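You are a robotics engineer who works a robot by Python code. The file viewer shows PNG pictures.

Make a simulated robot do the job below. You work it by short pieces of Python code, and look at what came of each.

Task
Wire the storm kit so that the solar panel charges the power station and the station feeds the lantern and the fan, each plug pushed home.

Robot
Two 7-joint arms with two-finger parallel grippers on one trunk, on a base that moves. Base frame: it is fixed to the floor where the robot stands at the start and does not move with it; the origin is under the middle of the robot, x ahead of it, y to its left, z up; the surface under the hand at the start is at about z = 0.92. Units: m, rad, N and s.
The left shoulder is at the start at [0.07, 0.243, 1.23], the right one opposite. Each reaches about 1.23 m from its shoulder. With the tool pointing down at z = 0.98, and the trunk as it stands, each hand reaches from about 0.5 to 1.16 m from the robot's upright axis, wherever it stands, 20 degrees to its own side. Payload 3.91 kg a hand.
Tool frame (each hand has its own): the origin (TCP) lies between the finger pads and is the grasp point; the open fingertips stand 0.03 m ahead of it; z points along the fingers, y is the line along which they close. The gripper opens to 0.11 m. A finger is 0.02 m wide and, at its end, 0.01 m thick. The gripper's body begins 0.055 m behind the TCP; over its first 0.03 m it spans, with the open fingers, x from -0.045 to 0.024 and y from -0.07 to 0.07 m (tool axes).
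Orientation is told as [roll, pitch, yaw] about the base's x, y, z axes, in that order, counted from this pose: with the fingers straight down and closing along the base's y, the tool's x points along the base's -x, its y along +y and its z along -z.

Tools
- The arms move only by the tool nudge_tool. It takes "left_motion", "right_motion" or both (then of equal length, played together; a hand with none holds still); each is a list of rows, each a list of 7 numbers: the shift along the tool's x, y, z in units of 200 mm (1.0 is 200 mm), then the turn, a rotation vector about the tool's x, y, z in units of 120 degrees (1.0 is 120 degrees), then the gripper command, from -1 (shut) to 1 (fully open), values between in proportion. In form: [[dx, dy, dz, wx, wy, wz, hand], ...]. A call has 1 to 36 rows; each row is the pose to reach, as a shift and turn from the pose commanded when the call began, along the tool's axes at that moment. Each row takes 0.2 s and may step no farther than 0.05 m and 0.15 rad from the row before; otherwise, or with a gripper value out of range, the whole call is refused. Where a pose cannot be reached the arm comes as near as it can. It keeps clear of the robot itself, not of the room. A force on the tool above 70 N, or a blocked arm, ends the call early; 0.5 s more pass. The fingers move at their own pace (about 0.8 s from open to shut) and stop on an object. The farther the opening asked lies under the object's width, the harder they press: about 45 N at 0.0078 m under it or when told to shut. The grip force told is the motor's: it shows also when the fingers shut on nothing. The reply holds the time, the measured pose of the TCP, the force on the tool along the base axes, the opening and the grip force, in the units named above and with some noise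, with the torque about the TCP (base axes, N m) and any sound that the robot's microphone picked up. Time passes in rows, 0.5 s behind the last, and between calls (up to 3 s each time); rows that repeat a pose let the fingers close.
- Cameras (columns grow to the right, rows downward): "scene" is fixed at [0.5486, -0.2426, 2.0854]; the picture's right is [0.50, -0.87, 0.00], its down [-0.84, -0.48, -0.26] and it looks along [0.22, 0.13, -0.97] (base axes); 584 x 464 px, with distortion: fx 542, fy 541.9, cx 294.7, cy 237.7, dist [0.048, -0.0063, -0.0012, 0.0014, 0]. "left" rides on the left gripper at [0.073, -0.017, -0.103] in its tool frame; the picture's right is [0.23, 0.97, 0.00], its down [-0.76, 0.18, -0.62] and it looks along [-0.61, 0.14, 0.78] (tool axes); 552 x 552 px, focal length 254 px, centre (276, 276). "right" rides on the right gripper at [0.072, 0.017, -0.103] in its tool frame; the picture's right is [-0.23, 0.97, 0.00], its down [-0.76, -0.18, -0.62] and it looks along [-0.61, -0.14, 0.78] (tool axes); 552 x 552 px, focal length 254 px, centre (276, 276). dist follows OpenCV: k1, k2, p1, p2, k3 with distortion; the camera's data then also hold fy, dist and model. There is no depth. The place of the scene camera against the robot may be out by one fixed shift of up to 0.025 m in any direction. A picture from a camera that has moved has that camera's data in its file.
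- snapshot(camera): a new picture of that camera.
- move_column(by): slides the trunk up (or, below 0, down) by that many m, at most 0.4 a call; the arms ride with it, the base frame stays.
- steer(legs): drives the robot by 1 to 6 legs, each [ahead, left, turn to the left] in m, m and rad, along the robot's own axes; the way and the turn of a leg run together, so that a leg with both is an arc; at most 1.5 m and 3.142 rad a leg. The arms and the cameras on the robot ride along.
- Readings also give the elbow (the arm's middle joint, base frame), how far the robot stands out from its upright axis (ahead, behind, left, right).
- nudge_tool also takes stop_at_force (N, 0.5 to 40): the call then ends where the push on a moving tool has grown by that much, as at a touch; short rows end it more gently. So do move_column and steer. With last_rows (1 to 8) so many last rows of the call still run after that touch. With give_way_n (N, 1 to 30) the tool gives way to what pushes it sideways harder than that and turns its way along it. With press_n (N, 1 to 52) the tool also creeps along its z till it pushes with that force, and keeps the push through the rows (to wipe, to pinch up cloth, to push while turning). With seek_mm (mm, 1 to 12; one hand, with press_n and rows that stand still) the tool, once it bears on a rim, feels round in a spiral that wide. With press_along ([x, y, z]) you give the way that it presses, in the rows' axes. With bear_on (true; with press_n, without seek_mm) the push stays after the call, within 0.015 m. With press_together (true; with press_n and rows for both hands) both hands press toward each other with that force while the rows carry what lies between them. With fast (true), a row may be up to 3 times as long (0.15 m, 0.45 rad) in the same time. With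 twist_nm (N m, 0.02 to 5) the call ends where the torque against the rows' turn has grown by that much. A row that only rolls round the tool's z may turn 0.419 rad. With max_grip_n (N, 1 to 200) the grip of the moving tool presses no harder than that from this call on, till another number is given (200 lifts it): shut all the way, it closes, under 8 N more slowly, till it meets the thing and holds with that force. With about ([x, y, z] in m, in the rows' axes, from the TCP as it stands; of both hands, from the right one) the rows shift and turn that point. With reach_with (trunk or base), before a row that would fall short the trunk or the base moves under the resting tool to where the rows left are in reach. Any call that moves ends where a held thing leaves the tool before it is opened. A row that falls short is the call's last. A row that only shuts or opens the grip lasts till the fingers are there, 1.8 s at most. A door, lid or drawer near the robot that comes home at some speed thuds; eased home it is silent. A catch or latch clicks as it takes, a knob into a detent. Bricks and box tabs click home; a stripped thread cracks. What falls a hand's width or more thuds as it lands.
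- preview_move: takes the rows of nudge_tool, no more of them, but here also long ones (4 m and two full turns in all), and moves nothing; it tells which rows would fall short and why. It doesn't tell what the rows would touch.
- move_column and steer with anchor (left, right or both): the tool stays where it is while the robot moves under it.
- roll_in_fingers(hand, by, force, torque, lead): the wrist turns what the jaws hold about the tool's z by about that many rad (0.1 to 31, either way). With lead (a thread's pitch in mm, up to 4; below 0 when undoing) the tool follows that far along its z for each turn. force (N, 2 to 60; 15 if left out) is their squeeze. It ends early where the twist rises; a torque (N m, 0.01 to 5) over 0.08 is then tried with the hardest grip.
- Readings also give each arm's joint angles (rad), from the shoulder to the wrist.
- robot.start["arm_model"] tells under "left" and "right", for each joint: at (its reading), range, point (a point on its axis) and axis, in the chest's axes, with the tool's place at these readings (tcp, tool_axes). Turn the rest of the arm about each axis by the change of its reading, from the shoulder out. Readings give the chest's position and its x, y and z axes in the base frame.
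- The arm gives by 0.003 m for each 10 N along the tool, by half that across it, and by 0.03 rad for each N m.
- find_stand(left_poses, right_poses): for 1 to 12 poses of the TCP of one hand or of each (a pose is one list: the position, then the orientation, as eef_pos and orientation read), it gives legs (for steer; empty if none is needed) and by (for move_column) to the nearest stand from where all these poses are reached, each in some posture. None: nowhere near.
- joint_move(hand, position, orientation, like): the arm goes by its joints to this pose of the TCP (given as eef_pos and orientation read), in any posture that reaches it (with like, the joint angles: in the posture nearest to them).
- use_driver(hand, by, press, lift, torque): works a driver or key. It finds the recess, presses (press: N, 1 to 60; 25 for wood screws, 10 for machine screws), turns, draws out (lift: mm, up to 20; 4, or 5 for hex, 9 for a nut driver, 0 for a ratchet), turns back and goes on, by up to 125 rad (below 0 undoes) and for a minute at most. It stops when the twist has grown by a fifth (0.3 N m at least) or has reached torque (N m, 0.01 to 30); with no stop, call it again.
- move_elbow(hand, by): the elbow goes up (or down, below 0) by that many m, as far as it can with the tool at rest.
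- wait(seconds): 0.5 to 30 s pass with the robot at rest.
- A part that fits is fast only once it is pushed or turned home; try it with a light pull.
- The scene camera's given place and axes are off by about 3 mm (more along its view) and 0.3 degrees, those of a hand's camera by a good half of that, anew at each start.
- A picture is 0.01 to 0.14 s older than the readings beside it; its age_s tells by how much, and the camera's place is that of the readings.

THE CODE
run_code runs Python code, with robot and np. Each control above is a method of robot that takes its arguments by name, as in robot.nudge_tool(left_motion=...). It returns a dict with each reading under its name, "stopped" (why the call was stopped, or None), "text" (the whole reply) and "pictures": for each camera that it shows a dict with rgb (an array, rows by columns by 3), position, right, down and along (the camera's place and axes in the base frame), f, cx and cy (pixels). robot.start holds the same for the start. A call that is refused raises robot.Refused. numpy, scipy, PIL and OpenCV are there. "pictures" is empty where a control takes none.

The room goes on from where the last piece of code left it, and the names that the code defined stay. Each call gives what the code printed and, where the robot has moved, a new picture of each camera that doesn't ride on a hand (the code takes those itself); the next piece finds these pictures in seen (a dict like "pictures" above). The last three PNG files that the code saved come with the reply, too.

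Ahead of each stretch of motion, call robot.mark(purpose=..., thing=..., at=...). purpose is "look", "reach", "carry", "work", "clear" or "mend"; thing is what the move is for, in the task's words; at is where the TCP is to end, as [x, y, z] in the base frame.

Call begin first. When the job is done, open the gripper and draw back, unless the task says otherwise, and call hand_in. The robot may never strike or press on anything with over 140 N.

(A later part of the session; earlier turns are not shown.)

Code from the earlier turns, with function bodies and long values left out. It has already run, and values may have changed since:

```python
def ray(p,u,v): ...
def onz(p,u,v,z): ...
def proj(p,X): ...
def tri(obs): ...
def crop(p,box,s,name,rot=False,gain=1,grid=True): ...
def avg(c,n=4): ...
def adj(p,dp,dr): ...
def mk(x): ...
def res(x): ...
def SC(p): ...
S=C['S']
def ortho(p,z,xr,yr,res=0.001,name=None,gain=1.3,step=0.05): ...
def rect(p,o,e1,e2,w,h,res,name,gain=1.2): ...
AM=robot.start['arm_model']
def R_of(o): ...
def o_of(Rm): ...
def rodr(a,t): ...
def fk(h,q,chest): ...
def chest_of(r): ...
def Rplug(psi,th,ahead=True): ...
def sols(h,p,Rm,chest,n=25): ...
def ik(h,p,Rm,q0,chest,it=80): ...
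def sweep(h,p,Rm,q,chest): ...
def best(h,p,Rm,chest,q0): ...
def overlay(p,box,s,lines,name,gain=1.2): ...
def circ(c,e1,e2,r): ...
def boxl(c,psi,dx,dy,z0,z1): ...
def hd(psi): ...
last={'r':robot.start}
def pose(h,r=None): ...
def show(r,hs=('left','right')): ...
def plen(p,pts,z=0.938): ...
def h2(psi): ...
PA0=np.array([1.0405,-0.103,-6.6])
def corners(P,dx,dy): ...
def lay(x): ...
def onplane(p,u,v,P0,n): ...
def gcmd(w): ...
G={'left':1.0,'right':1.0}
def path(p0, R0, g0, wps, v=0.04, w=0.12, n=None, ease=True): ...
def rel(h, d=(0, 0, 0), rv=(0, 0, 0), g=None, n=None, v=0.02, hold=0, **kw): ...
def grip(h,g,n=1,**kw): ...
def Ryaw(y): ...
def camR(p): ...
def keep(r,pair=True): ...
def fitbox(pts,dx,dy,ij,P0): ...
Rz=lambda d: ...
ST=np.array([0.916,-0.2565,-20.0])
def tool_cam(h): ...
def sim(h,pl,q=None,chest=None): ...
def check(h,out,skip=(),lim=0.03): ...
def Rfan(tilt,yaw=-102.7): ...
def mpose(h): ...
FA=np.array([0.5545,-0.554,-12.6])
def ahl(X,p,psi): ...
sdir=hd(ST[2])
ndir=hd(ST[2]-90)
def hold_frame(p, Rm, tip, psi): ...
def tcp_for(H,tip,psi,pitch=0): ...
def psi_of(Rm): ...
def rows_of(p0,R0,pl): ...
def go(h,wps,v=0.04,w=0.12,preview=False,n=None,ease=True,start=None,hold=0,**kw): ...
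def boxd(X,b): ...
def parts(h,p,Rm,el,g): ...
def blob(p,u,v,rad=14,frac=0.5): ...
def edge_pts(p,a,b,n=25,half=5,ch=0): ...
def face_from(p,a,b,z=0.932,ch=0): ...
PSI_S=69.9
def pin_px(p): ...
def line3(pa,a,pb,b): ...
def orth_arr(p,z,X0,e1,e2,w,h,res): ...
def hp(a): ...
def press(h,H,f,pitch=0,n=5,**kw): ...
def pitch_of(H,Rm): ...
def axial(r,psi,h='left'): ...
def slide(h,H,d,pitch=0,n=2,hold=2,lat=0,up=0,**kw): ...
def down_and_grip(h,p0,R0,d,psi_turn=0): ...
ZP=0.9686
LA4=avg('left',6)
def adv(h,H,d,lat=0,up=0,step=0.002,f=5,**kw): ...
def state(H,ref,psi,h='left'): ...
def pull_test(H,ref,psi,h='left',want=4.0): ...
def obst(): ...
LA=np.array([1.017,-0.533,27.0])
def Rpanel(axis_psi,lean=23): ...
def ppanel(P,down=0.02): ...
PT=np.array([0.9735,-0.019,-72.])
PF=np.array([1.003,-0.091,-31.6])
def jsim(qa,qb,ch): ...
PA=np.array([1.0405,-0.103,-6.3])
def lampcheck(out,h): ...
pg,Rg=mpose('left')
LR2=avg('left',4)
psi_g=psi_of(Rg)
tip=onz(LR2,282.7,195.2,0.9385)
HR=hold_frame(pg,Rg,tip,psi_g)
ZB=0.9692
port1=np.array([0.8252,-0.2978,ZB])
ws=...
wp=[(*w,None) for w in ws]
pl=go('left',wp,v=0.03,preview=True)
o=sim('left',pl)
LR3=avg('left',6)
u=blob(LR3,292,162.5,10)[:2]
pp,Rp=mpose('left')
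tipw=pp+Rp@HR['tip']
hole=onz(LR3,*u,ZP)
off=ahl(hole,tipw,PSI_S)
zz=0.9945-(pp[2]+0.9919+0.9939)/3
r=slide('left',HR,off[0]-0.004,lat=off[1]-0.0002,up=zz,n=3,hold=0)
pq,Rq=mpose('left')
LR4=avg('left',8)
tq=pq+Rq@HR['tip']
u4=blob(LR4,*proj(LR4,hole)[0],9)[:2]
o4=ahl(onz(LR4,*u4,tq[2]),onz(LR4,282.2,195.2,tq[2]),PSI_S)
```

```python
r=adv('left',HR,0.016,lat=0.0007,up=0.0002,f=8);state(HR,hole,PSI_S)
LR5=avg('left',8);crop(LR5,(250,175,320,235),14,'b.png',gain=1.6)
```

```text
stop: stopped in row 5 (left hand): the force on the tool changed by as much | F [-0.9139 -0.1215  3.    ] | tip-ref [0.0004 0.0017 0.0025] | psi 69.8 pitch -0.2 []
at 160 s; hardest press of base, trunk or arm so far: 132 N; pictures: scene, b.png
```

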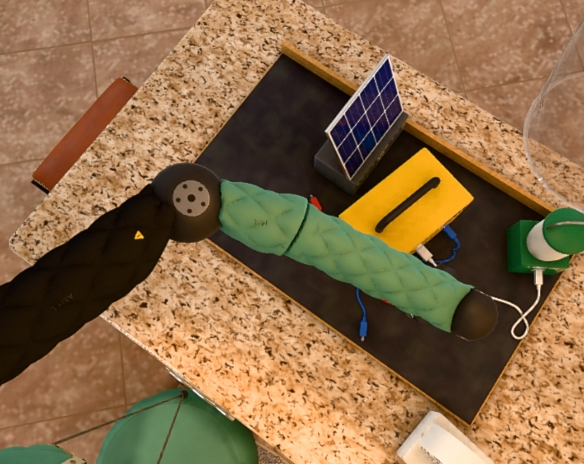

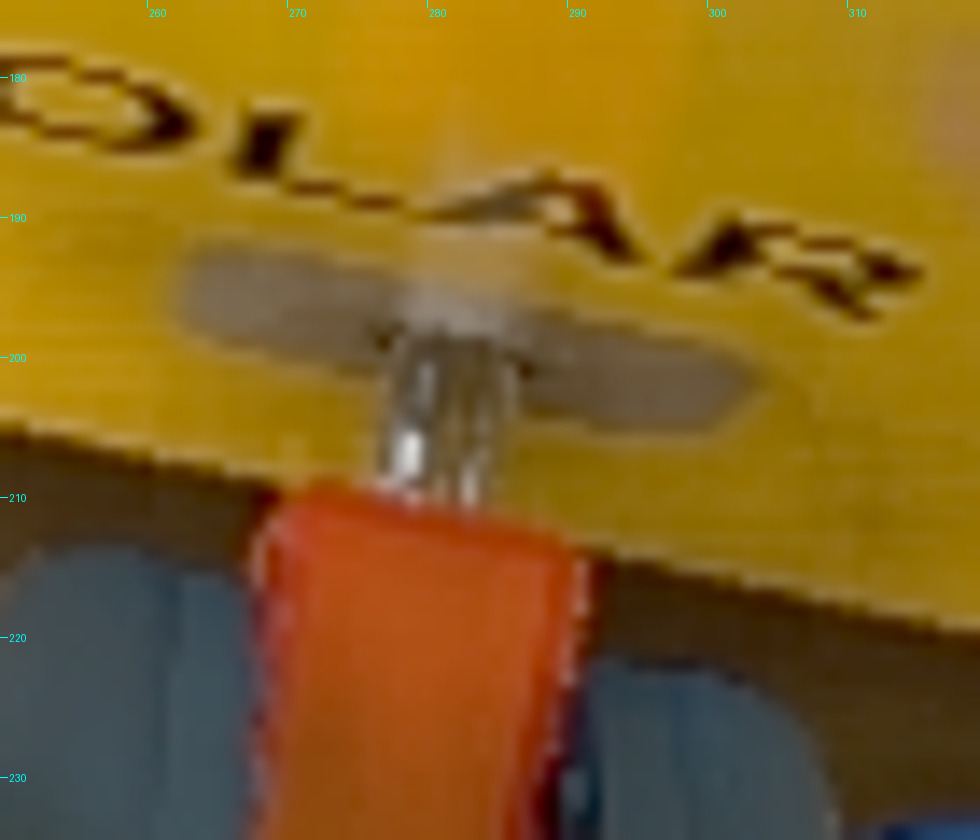

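```python
r=adv('left',HR,0.016,lat=0,up=0.0015,f=13);state(HR,hole,PSI_S)
LR5=avg('left',8);crop(LR5,(250,175,320,235),14,'b.png',gain=1.6)
```

```text
stop: stopped in row 8 (left hand): the force on the tool changed by as much | F [-2.8081 -1.3471 -0.7   ] | tip-ref [0.009  0.0013 0.0043] | psi 69.9 pitch -0.5 ['heard: snap']
at 162 s; hardest press of base, trunk or arm so far: 132 N; pictures: scene, b.png
```

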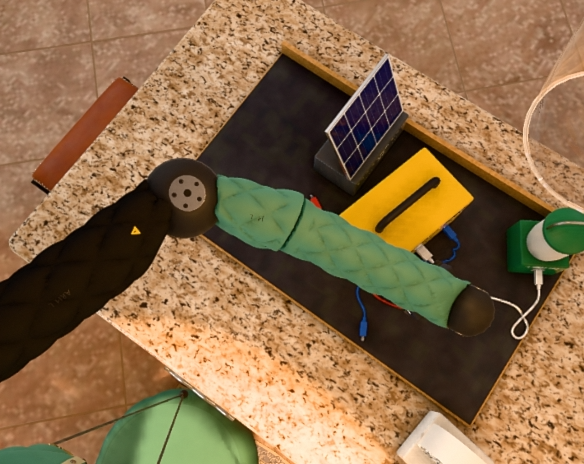

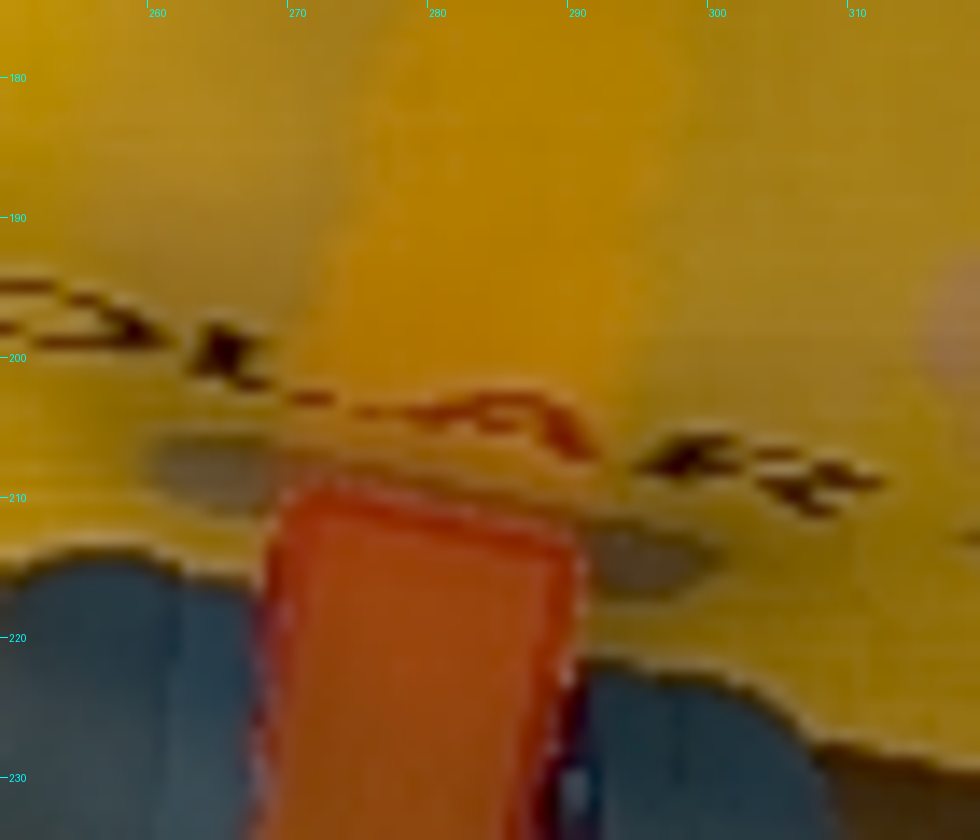

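```python
r=pull_test(HR,hole,PSI_S,want=4.5)
LR6=avg('left',8);crop(LR6,(250,175,320,235),14,'b.png',gain=1.6);print(mpose('left')[0])
crop(LR6,(340,190,552,300),6,'a.png',gain=1.5)
```

```text
stop: None | F [5.7557 5.5138 2.7   ] | tip-ref [0.0079 0.001  0.0028] | psi 70.3 pitch 0.2 []
[ 0.8144 -0.3287  0.9959]
at 163 s; hardest press of base, trunk or arm so far: 132 N; pictures: scene, b.png, a.png
```

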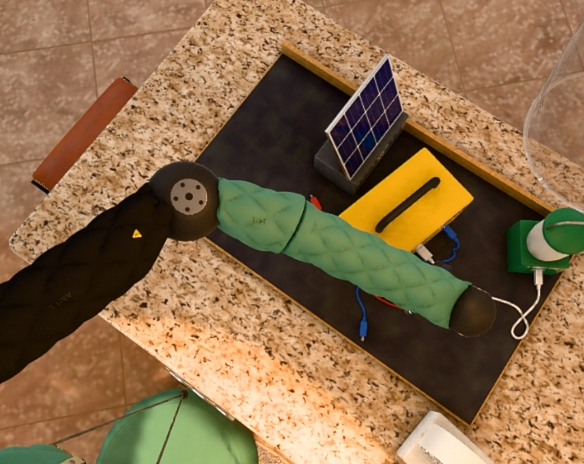

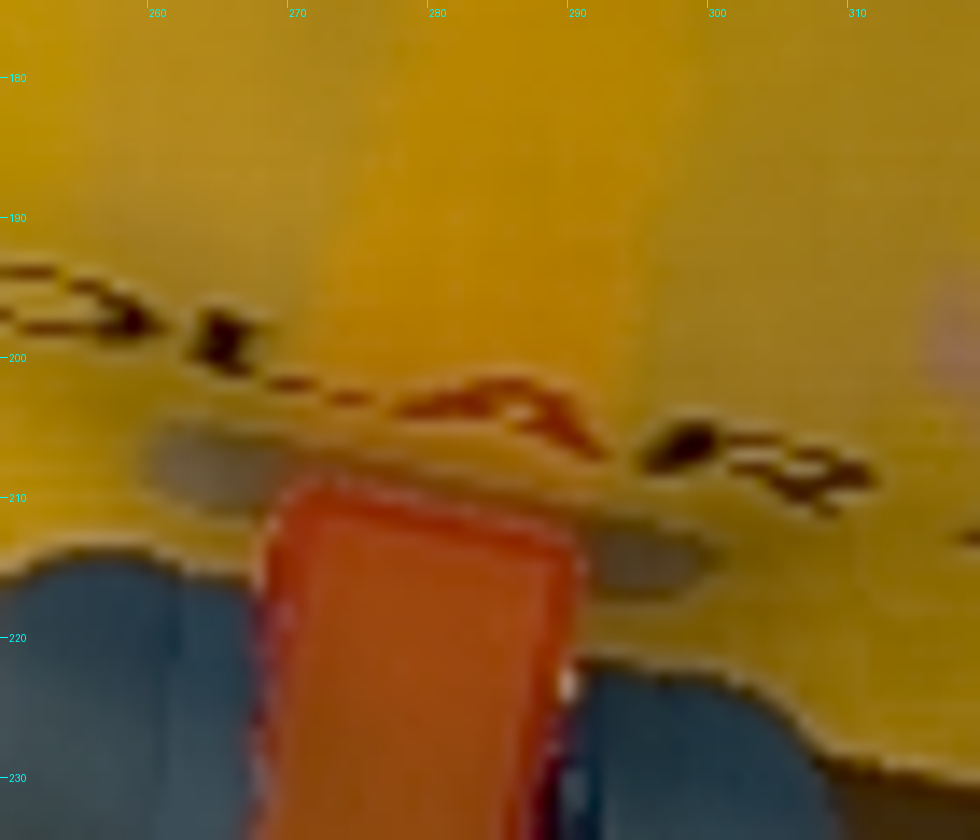

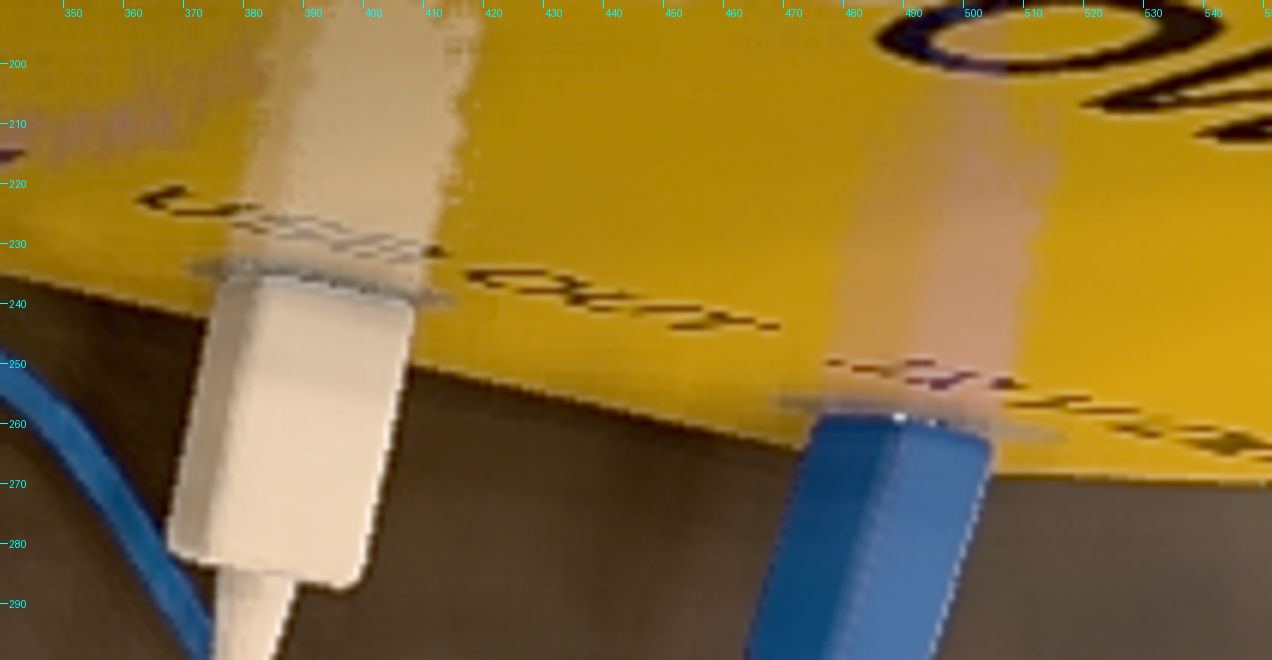

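```python
print(G, pose('left'), pose('right'))
```

```text
{'left': -1.0, 'right': 1.0} (array([ 0.8135, -0.3286,  0.9954]), array([[ 0.2766,  0.9414,  0.1931],
       [ 0.7691, -0.3373,  0.5428],
       [ 0.5761, -0.0016, -0.8173]])) (array([ 0.6232, -0.7328,  1.3495]), array([[-0.5428,  0.8398, -0.0052],
       [ 0.8398,  0.5428,  0.0026],
       [ 0.005 , -0.003 , -1.    ]]))
at 163 s; hardest press of base, trunk or arm so far: 132 N; pictures: none, as the robot has not moved
```

```python
show(last['r'])
```

```text
t 162.7 stopped: None
  left [ 0.8135 -0.3286  0.9954] [  -0.1   35.2 -109.8] F [-3.2, 7.3, 2.7] T [0.26, 0.03, 0.18] w 0.0118 gf 45.0 
     q [1.506, -0.243, -1.922, 1.182, -1.789, 1.777, 2.662] el [0.6579, 0.0366, 1.3198]
  right [ 0.6232 -0.7328  1.3495] [ -0.2   0.3 -57.1] F [-0.3, 0.3, 0.4] T [0.01, 0.01, -0.02] w 0.1098 gf 0.1 
     q [0.464, 1.854, -0.323, 1.911, -1.285, 1.63, -1.897] el [0.1215, -0.811, 1.5075]
  | left joints allow a turn about the tool's z of: [5.585, -0.349]
  | hardest press of base, trunk or arm so far: 132 N
  | stops so far: 3, the hardest at 84 N
at 163 s; hardest press of base, trunk or arm so far: 132 N; pictures: none, as the robot has not moved
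```

```python
s=avg('scene',4);Sn=SC(s)
crop(Sn,(130,60,584,420),2,'a.png',gain=1.2)
l=avg('left',2);crop(l,(0,0,552,552),2,'b.png',gain=1.2)
crop(S,(130,60,584,420),2,'c.png',gain=1.2)
```

```text
at 163 s; hardest press of base, trunk or arm so far: 132 N; pictures: a.png, b.png, c.png
```

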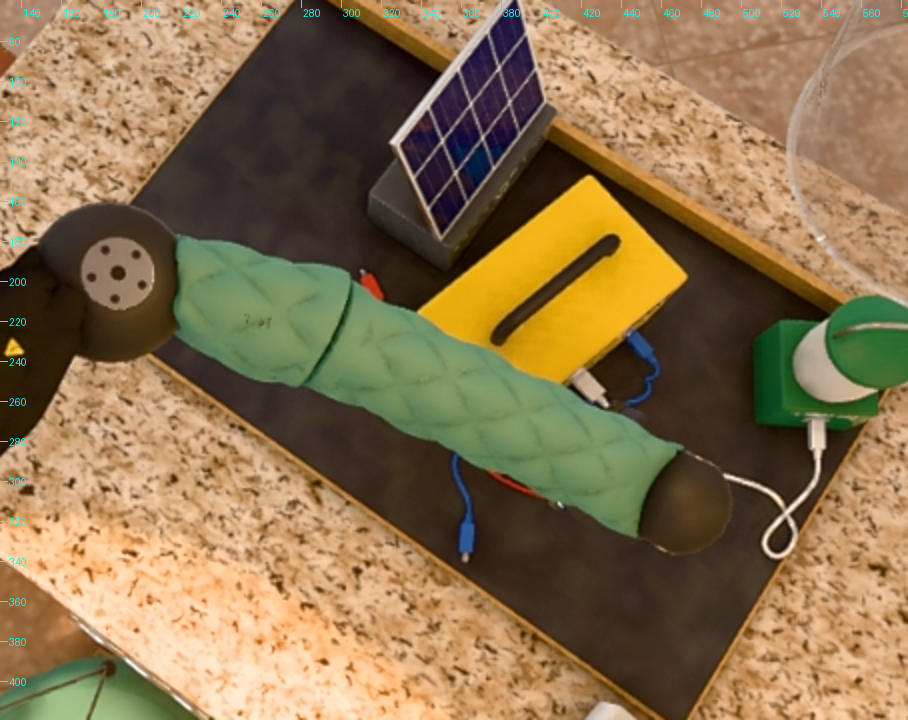

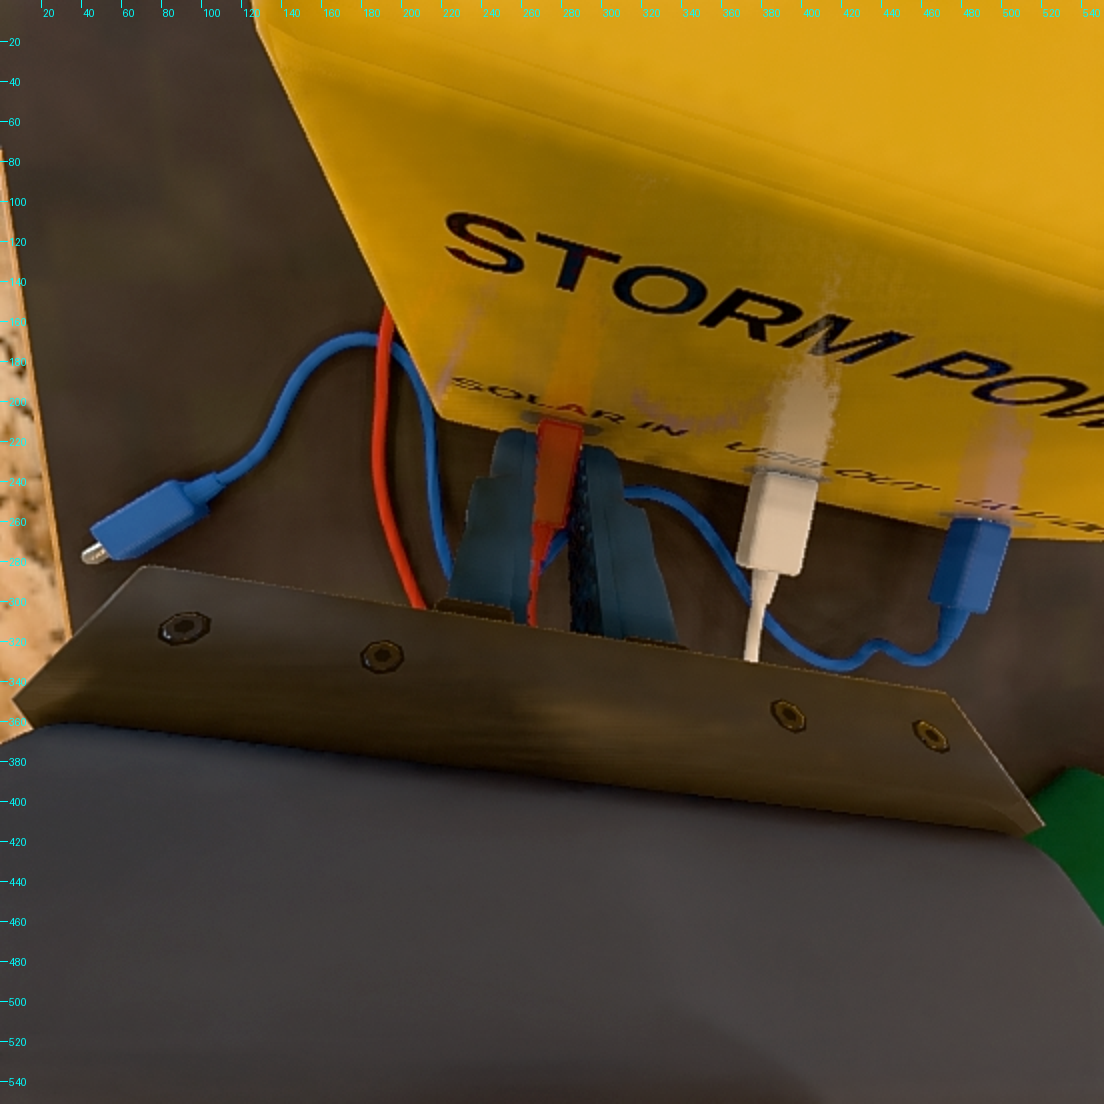

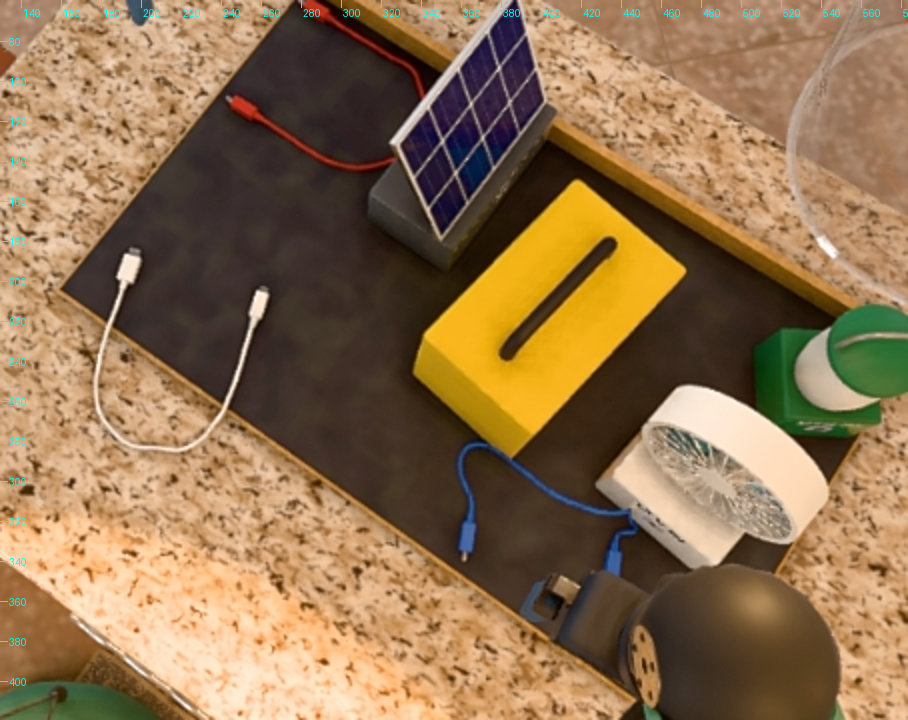

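```python
crop(Sn,(290,170,360,230),12,'a.png',gain=1.3)
print(sdir,ndir,ST,PA,PT,PF,FA,LA)
```

```text
[ 0.9397 -0.342   0.    ] [-0.342  -0.9397  0.    ] [  0.916   -0.2565 -20.    ] [ 1.0405 -0.103  -6.3   ] [  0.9735  -0.019  -72.    ] [  1.003  -0.091 -31.6  ] [  0.5545  -0.554  -12.6   ] [ 1.017 -0.533 27.   ]
at 163 s; hardest press of base, trunk or arm so far: 132 N; pictures: a.png
```

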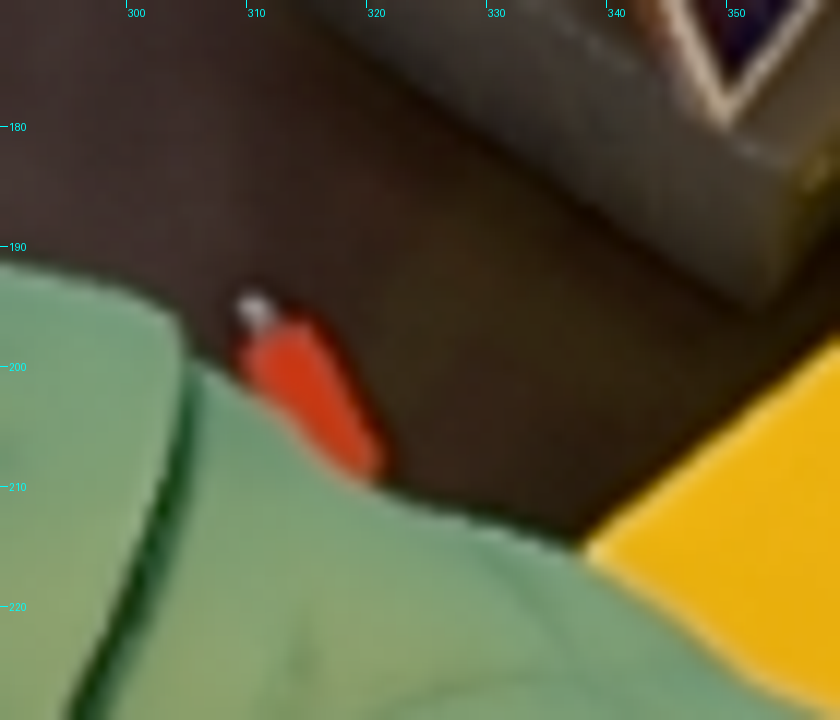

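```python
tipR=onz(Sn,310.0,194.3,0.9385);rearR=onz(Sn,319.3,208.8,0.9385);frontR=onz(Sn,312.2,197.8,0.9385)
psiR=np.degrees(np.arctan2(*(tipR-rearR)[[1,0]]));print(tipR,frontR,rearR,psiR)
Cb=np.r_[ST[:2],0]-0.11*sdir-0.07*ndir;print('Cb',Cb,'front rel: s',(frontR-Cb)@sdir,'n',-(frontR-Cb)@ndir)
print({k:v for k,v in obst().items()})
p0,R0=mpose('left')
for th in (0,5,10,15):
  for ps in (psiR,70):
    Rg=Rplug(ps,th);ft=frontR-0.016*hd(psiR);ft[2]=0.9325;pg=ft-0.03*Rg[:,2];pg[2]=0.9625
    pl=path(p0,R0,gcmd(0.028),[(p0+[0,0,0.035]-0.012*hd(70),None,None),(p0+[-0.04,0.0,0.13],Rplug(68,25),None),(pg+[-0.02,-0.02,0.2],Rplug(ps,5),None),(pg+[0,0,0.12],Rg,None),(pg,Rg,None)])
    print(th,round(ps),np.round(pg,3),end=' ');check('left',sim('left',pl)[8:],skip=('mat',))
```

```text
[ 0.8901 -0.0655  0.9385] [ 0.8855 -0.0737  0.9385] [ 0.8714 -0.0998  0.9385] 61.452721590018086
Cb [ 0.8366 -0.1531  0.    ] front rel: s 0.01881384880268833 n 0.09129047800504954
{'station': (array([  0.916 ,  -0.2565, -20.    ]), 0.22, 0.14, 0.935, 1.085), 'handle': (array([  0.916 ,  -0.2565, -20.    ]), 0.16, 0.016, 1.085, 1.13), 'fanbase': (array([  0.5545,  -0.554 , -12.6   ]), 0.11, 0.13, 0.922, 0.9870000000000001), 'fanhead': (array([  0.5545,  -0.554 , -12.6   ]), 0.046, 0.156, 0.9870000000000001, 1.163), 'lanbase': (array([ 1.017, -0.533, 27.   ]), 0.09, 0.09, 0.932, 0.998), 'lantop': (array([ 1.017, -0.533, 27.   ]), 0.044, None, 1.0, 1.14), 'panbase': (array([ 1.0405, -0.103 , -6.3   ]), 0.2, 0.102, 0.935, 1.0), 'pan1': (array([ 1.0389, -0.1179, -6.3   ]), 0.2, 0.04, 1.0, 1.085), 'pan2': (array([ 1.0421, -0.0881, -6.3   ]), 0.2, 0.04, 1.085, 1.165), 'mat': (array([ 0.9 , -0.21, -4.7 ]), 0.47, 0.79, 0.9, 0.932), 'rhand': (array([ 0.622, -0.735, 32.5  ]), 0.145, 0.07, 1.32, 1.6), 'rcam':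 (array([ 0.597, -0.664,  0.   ]), 0.03, None, 1.43, 1.55)}
0 61 [ 0.878 -0.088  0.962] rows 10 max ik err 0.0002 end q [ 1.37  0.35 -1.69  1.49 -1.74  1.36  2.24] elbow [0.65 0.35 1.26] close: {('fing', 'handle'): (np.float64(0.025), 0), ('body', 'pan2'): (np.float64(0.003), 5), ('palm', 'pan2'): (np.float64(0.006), 8), ('body', 'station'): (np.float64(0.023), 9), ('body', 'pan1'): (np.float64(0.003), 7), ('palm', 'pan1'): (np.float64(0.006), 9), ('wrist', 'pan2'): (np.float64(0.011), 8), ('fore', 'pan2'): (np.float64(0.015), 8), ('palm', 'station'): (np.float64(0.024), 9), ('body', 'panbase'): (np.float64(0.018), 9)}
0 70 [ 0.878 -0.088  0.962] rows 10 max ik err 0.0002 end q [ 1.37  0.35 -1.69  1.49 -1.75  1.37  2.38] elbow [0.65 0.35 1.26] close: {('fing', 'handle'): (np.float64(0.027), 0), ('body', 'pan2'): (np.float64(0.004), 5), ('palm', 'pan2'): (np.float64(0.008), 8), ('body', 'pan1'): (np.float64(0.005), 9), ('palm', 'pan1'): (np.float64(0.012), 8), ('wrist', 'pan2'): (np.float64(0.011), 8), ('fore', 'pan2'): (np.float64(0.015), 8), ('body', 'panbase'): (np.float64(0.018), 9)}
5 61 [ 0.877 -0.09   0.962] rows 10 max ik err 0.0001 end q [ 1.39  0.33 -1.73  1.5  -1.79  1.4   2.28] elbow [0.66 0.33 1.27] close: {('fing', 'handle'): (np.float64(0.024), 0), ('body', 'pan2'): (np.float64(0.007), 5), ('palm', 'pan2'): (np.float64(0.01), 6), ('body', 'station'): (np.float64(0.013), 7), ('body', 'pan1'): (np.float64(0.006), 7), ('palm', 'station'): (np.float64(0.011), 9), ('palm', 'pan1'): (np.float64(0.01), 8), ('wrist', 'pan2'): (np.float64(0.02), 8), ('fore', 'pan2'): (np.float64(0.024), 8), ('body', 'panbase'): (np.float64(0.02), 9)}
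5 70 [ 0.877 -0.09   0.962] rows 10 max ik err 0.0001 end q [ 1.39  0.32 -1.72  1.49 -1.78  1.41  2.42] elbow [0.66 0.33 1.27] close: {('fing', 'handle'): (np.float64(0.025), 0), ('body', 'pan2'): (np.float64(0.006), 5), ('palm', 'pan2'): (np.float64(0.01), 6), ('body', 'station'): (np.float64(0.021), 9), ('body', 'pan1'): (np.float64(0.006), 7), ('palm', 'station'): (np.float64(0.018), 9), ('palm', 'pan1'): (np.float64(0.01), 8), ('wrist', 'pan2'): (np.float64(0.018), 9), ('fore', 'pan2'): (np.float64(0.022), 9), ('body', 'panbase'): (np.float64(0.02), 9)}
10 61 [ 0.875 -0.092  0.962] rows 10 max ik err 0.0001 end q [ 1.42  0.3  -1.77  1.5  -1.83  1.43  2.32] elbow [0.66 0.32 1.28] close: {('fing', 'handle'): (np.float64(0.022), 0), ('body', 'pan2'): (np.float64(0.014), 6), ('palm', 'pan2'): (np.float64(0.018), 7), ('body', 'station'): (np.float64(0.004), 9), ('body', 'pan1'): (np.float64(0.009), 7), ('palm', 'station'): (np.float64(-0.002), 9), ('palm', 'pan1'): (np.float64(0.014), 8), ('body', 'panbase'): (np.float64(0.023), 9), ('wrist', 'station'): (np.float64(0.023), 9), ('fore', 'station'): (np.float64(0.027), 9)}
10 70 [ 0.876 -0.093  0.962] rows 10 max ik err 0.0001 end q [ 1.41  0.29 -1.76  1.49 -1.82  1.45  2.46] elbow [0.66 0.32 1.28] close: {('fing', 'handle'): (np.float64(0.024), 0), ('body', 'pan2'): (np.float64(0.008), 5), ('palm', 'pan2'): (np.float64(0.013), 6), ('body', 'station'): (np.float64(0.011), 7), ('body', 'pan1'): (np.float64(0.008), 9), ('palm', 'station'): (np.float64(0.005), 9), ('palm', 'pan1'): (np.float64(0.013), 8), ('wrist', 'pan2'): (np.float64(0.028), 8), ('body', 'panbase'): (np.float64(0.021), 9), ('wrist', 'station'): (np.float64(0.023), 9), ('fore', 'station'): (np.float64(0.027), 9)}
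15 61 [ 0.874 -0.095  0.962] rows 10 max ik err 0.0001 end q [ 1.44  0.27 -1.81  1.5  -1.87  1.47  2.36] elbow [0.67 0.31 1.29] close: {('fing', 'handle'): (np.float64(0.021), 0), ('body', 'pan2'): (np.float64(0.021), 5), ('body', 'station'): (np.float64(-0.005), 9), ('body', 'pan1'): (np.float64(0.012), 7), ('palm', 'pan2'): (np.float64(0.028), 6), ('palm', 'station'): (np.float64(-0.013), 9), ('palm', 'pan1'): (np.float64(0.019), 9), ('wrist', 'station'): (np.float64(0.012), 9), ('fore', 'station'): (np.float64(0.016), 9), ('body', 'panbase'): (np.float64(0.025), 9)}
15 70 [ 0.875 -0.095  0.962] rows 10 max ik err 0.0001 end q [ 1.43  0.26 -1.8   1.48 -1.85  1.5   2.49] elbow [0.67 0.3  1.29] close: {('fing', 'handle'): (np.float64(0.023), 0), ('body', 'pan2'): (np.float64(0.014), 6), ('palm', 'pan2'): (np.float64(0.021), 6), ('body', 'station'): (np.float64(0.002), 7), ('body', 'pan1'): (np.float64(0.01), 9), ('palm', 'station'): (np.float64(-0.007), 9), ('palm', 'pan1'): (np.float64(0.016), 9), ('wrist', 'station'): (np.float64(0.012), 9), ('fore', 'station'): (np.float64(0.016), 9), ('body', 'panbase'): (np.float64(0.022), 9)}
at 163 s; hardest press of base, trunk or arm so far: 132 N; pictures: none, as the robot has not moved
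```

```python
p0,R0=mpose('left')
pW=np.array([0.745,-0.01,1.06]);RW=Rplug(66,5)
wpsA=[(p0+[0,0,0.035]-0.012*hd(70),None,None),(p0+[-0.06,0.01,0.085],Rplug(69,27),None),(np.array([0.715,-0.2,1.09]),Rplug(68,15),None),(pW,RW,None)]
pl=path(p0,R0,gcmd(0.028),wpsA);outA=sim('left',pl);check('left',outA[1:],skip=('mat',))
ch=chest_of(last['r']);qa=np.array(last['r']['right_joint angles'])
def ppanel(P,down=0.02):
    top=np.r_[P[:2],1.152]+0.029*hd(P[2]+90);return top+down*Rpanel(P[2])[:,2]
for tgt,Rt in [(np.array([0.84,-0.27,1.21]),Rpanel(-6.3,0)),(ppanel(PA0,-0.07),Rpanel(-6.3)),(np.array([0.98,-0.12,1.22]),Rpanel(-6.3,10))]:
    qb,e,pts=ik('right',tgt,Rt,[1.75,0.4,-1.8,1.4,-1.35,1.65,-2.0],ch,200);print(np.round(tgt,3),np.round(qb,2),e);jsim(qa,qb,ch)
print(AM['right']['range'])
```

```text
rows 12 max ik err 0.0000 end q [ 1.51  0.57 -1.73  1.95 -1.74  1.48  2.55] elbow [0.62 0.45 1.33] close: {('fing', 'station'): (np.float64(0.021), 2)}
[ 0.84 -0.27  1.21] [ 1.78  0.83 -1.79  1.83 -1.45  1.48 -2.04] 8.269102602732239e-05
  tcp [ 0.61 -0.73  1.36] wrist [ 0.61 -0.73  1.55] elbow [ 0.12 -0.82  1.5 ]
  tcp [ 0.63 -0.72  1.31] wrist [ 0.62 -0.74  1.49] elbow [ 0.13 -0.83  1.45]
  tcp [ 0.65 -0.7   1.26] wrist [ 0.65 -0.73  1.45] elbow [ 0.16 -0.84  1.4 ]
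  tcp [ 0.68 -0.66  1.22] wrist [ 0.68 -0.7   1.41] elbow [ 0.2  -0.83  1.36]
  tcp [ 0.71 -0.61  1.2 ] wrist [ 0.72 -0.66  1.38] elbow [ 0.25 -0.83  1.33]
  tcp [ 0.75 -0.55  1.18] wrist [ 0.75 -0.6   1.36] elbow [ 0.3  -0.81  1.31]
  tcp [ 0.77 -0.48  1.18] wrist [ 0.78 -0.54  1.36] elbow [ 0.35 -0.79  1.31]
  tcp [ 0.8  -0.42  1.18] wrist [ 0.81 -0.47  1.36] elbow [ 0.41 -0.77  1.32]
  tcp [ 0.82 -0.36  1.19] wrist [ 0.83 -0.4   1.37] elbow [ 0.46 -0.74  1.35]
  tcp [ 0.83 -0.31  1.2 ] wrist [ 0.84 -0.33  1.38] elbow [ 0.5  -0.7   1.39]
  tcp [ 0.84 -0.27  1.21] wrist [ 0.84 -0.27  1.4 ] elbow [ 0.54 -0.67  1.44]
[ 1.047 -0.047  1.216] [ 1.74  0.09 -1.9   0.93 -1.49  1.75 -2.24] 4.096051381877543e-05
  tcp [ 0.61 -0.73  1.36] wrist [ 0.61 -0.73  1.55] elbow [ 0.12 -0.82  1.5 ]
  tcp [ 0.65 -0.74  1.28] wrist [ 0.65 -0.77  1.46] elbow [ 0.16 -0.83  1.41]
  tcp [ 0.7  -0.72  1.2 ] wrist [ 0.71 -0.77  1.38] elbow [ 0.21 -0.83  1.34]
  tcp [ 0.76 -0.67  1.13] wrist [ 0.78 -0.73  1.31] elbow [ 0.29 -0.81  1.28]
  tcp [ 0.82 -0.59  1.09] wrist [ 0.86 -0.66  1.26] elbow [ 0.37 -0.77  1.24]
  tcp [ 0.88 -0.49  1.06] wrist [ 0.93 -0.56  1.23] elbow [ 0.46 -0.72  1.23]
  tcp [ 0.93 -0.39  1.06] wrist [ 0.99 -0.44  1.23] elbow [ 0.54 -0.65  1.24]
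  tcp [ 0.97 -0.29  1.07] wrist [ 1.03 -0.32  1.25] elbow [ 0.6  -0.57  1.27]
  tcp [ 1.01 -0.2   1.1 ] wrist [ 1.06 -0.2   1.28] elbow [ 0.65 -0.49  1.32]
  tcp [ 1.03 -0.12  1.15] wrist [ 1.07 -0.08  1.33] elbow [ 0.68 -0.4   1.38]
  tcp [ 1.05 -0.05  1.22] wrist [1.06 0.03 1.39] elbow [ 0.68 -0.3   1.45]
[ 0.98 -0.12  1.22] [ 1.77  0.39 -1.81  1.34 -1.45  1.61 -2.11] 9.9641934233386e-06
  tcp [ 0.61 -0.73  1.36] wrist [ 0.61 -0.73  1.55] elbow [ 0.12 -0.82  1.5 ]
  tcp [ 0.64 -0.73  1.29] wrist [ 0.64 -0.76  1.48] elbow [ 0.15 -0.83  1.43]
  tcp [ 0.68 -0.71  1.23] wrist [ 0.68 -0.75  1.42] elbow [ 0.19 -0.84  1.36]
  tcp [ 0.73 -0.66  1.18] wrist [ 0.74 -0.72  1.36] elbow [ 0.25 -0.82  1.31]
  tcp [ 0.78 -0.59  1.15] wrist [ 0.8  -0.66  1.32] elbow [ 0.32 -0.8   1.28]
  tcp [ 0.84 -0.51  1.13] wrist [ 0.86 -0.58  1.3 ] elbow [ 0.4  -0.77  1.26]
  tcp [ 0.88 -0.42  1.13] wrist [ 0.91 -0.49  1.3 ] elbow [ 0.47 -0.72  1.27]
  tcp [ 0.92 -0.34  1.14] wrist [ 0.95 -0.38  1.32] elbow [ 0.54 -0.66  1.29]
  tcp [ 0.94 -0.25  1.16] wrist [ 0.97 -0.28  1.34] elbow [ 0.59 -0.6   1.34]
  tcp [ 0.96 -0.18  1.18] wrist [ 0.98 -0.18  1.37] elbow [ 0.63 -0.53  1.39]
  tcp [ 0.98 -0.12  1.22] wrist [ 0.98 -0.09  1.41] elbow [ 0.66 -0.46  1.46]
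[[-1.15192, 2.96706], [-0.40143, 2.56563], [-2.56563, 2.56563], [0.03491, 2.51327], [-2.86234, 2.86234], [-2.00713, 2.00713], [-3.00197, 3.00197]]
at 163 s; hardest press of base, trunk or arm so far: 132 N; pictures: none, as the robot has not moved
```

```python
robot.mark(purpose='clear',thing='red plug in the station',at=[float(x) for x in pW])
r=grip('left',gcmd(0.028));show(r,['left'])
p0,R0=mpose('left')
r=go('left',wpsA,start=(p0,R0));show(r,['left'])
l=avg('left',3);crop(l,(0,0,552,552),2,'b.png',gain=1.3)
Sn=SC(avg('scene',4));crop(Sn,(130,60,584,420),2,'a.png',gain=1.2)
```

```text
t 164.3 stopped: None
  left [ 0.8128 -0.328   0.9962] [  -0.3   35.3 -110. ] F [-0.1, 0.4, 0.6] T [-0.01, 0.04, 0.02] w 0.0275 gf 0.2 
     q [1.508, -0.237, -1.92, 1.19, -1.789, 1.778, 2.665] el [0.6588, 0.0373, 1.3241]
  | left joints allow a turn about the tool's z of: [5.585, -0.349]
  | hardest press of base, trunk or arm so far: 132 N
  | stops so far: 3, the hardest at 84 N
t 167.4 stopped: None
  left [ 0.746  -0.0121  1.0522] [   0.5    4.1 -114.5] F [0.2, 0.4, -0.2] T [0.0, 0.03, 0.01] w 0.0275 gf 0.0 
     q [1.501, 0.571, -1.724, 1.969, -1.752, 1.47, 2.555] el [0.6149, 0.4619, 1.3293]
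  | left joints allow a turn about the tool's z of: [5.585, -0.524]
  | hardest press of base, trunk or arm so far: 132 N
  | stops so far: 3, the hardest at 84 N
at 167 s; hardest press of base, trunk or arm so far: 132 N; pictures: scene, b.png, a.png
```

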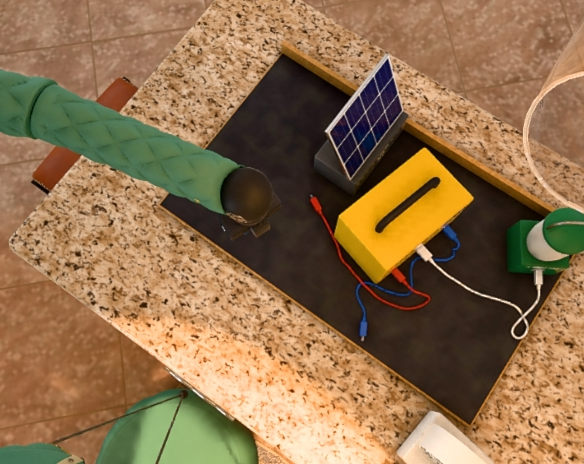

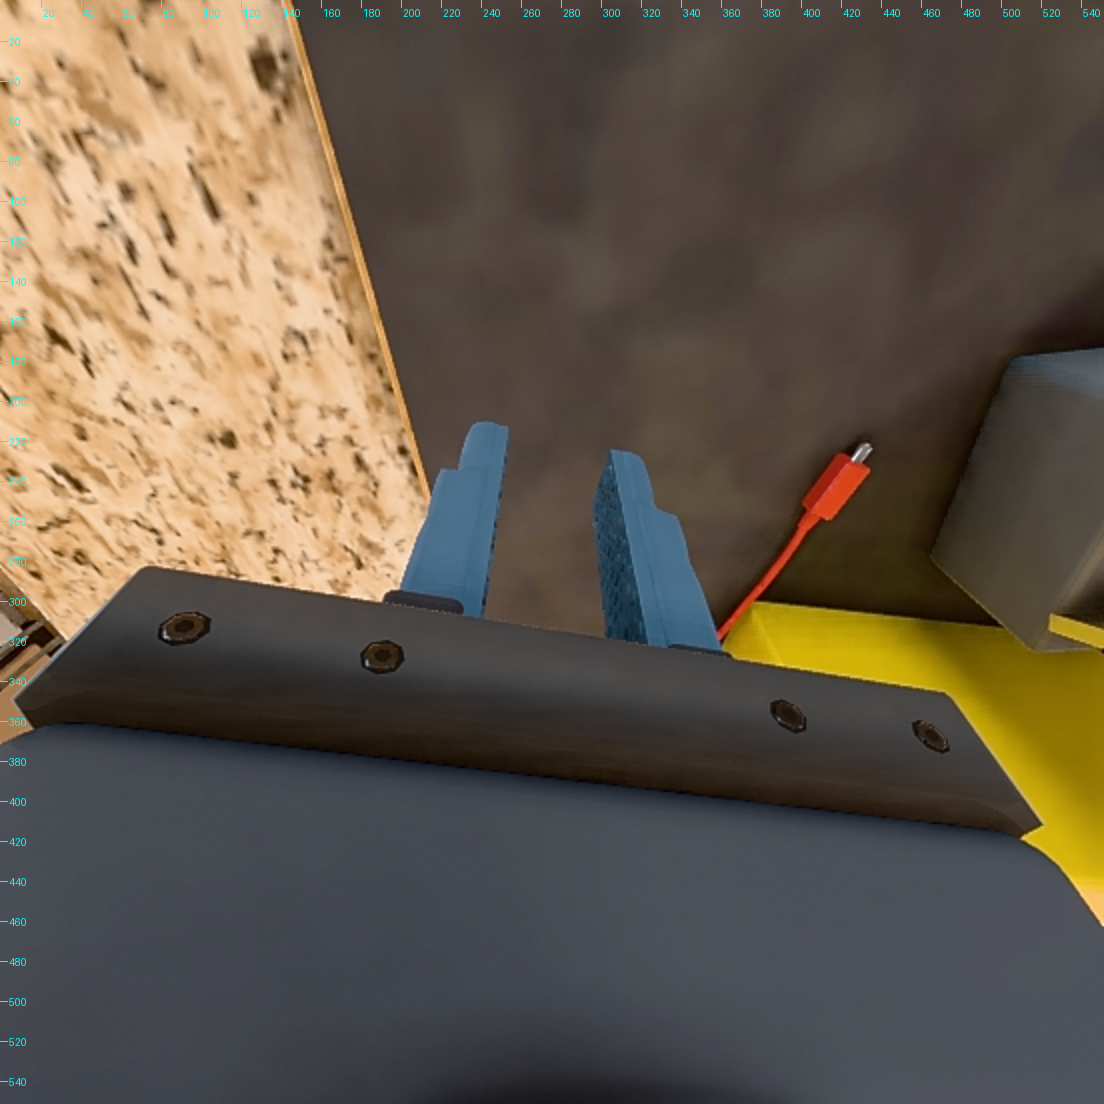

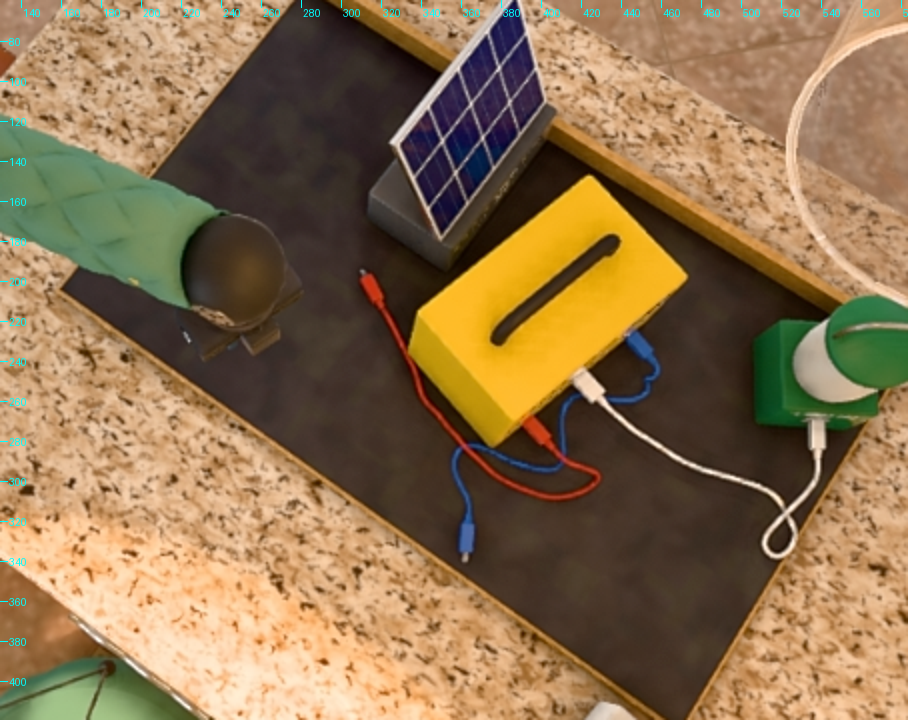

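```python
crop(l,(380,205,460,285),10,'b.png',gain=1.3)
crop(Sn,(295,180,445,330),6,'a.png',gain=1.2)
L1=l;S1=Sn
pts=[(319.5,210),(326,220),(333,236),(338,252),(346,265),(358,279),(372,292),(386,302),(402,308),(416,306),(426,301),(428,296),(420,293),(410,288),(403,282)]
zs=[0.938]+[0.935]*9+[0.937,0.943,0.953,0.963,0.967]
X=np.array([onz(Sn,*p,z) for p,z in zip(pts,zs)]);print(np.round(X,3),np.linalg.norm(np.diff(X,axis=0),axis=1).sum())
```

```text
[[ 0.869 -0.101  0.938]
 [ 0.858 -0.125  0.935]
 [ 0.834 -0.156  0.935]
 [ 0.808 -0.182  0.935]
 [ 0.792 -0.211  0.935]
 [ 0.779 -0.247  0.935]
 [ 0.769 -0.286  0.935]
 [ 0.766 -0.321  0.935]
 [ 0.771 -0.356  0.935]
 [ 0.79  -0.379  0.935]
 [ 0.809 -0.392  0.937]
 [ 0.819 -0.39   0.943]
 [ 0.814 -0.371  0.953]
 [ 0.81  -0.348  0.963]
 [ 0.813 -0.33   0.967]] 0.4149380932409799
at 167 s; hardest press of base, trunk or arm so far: 132 N; pictures: b.png, a.png
```

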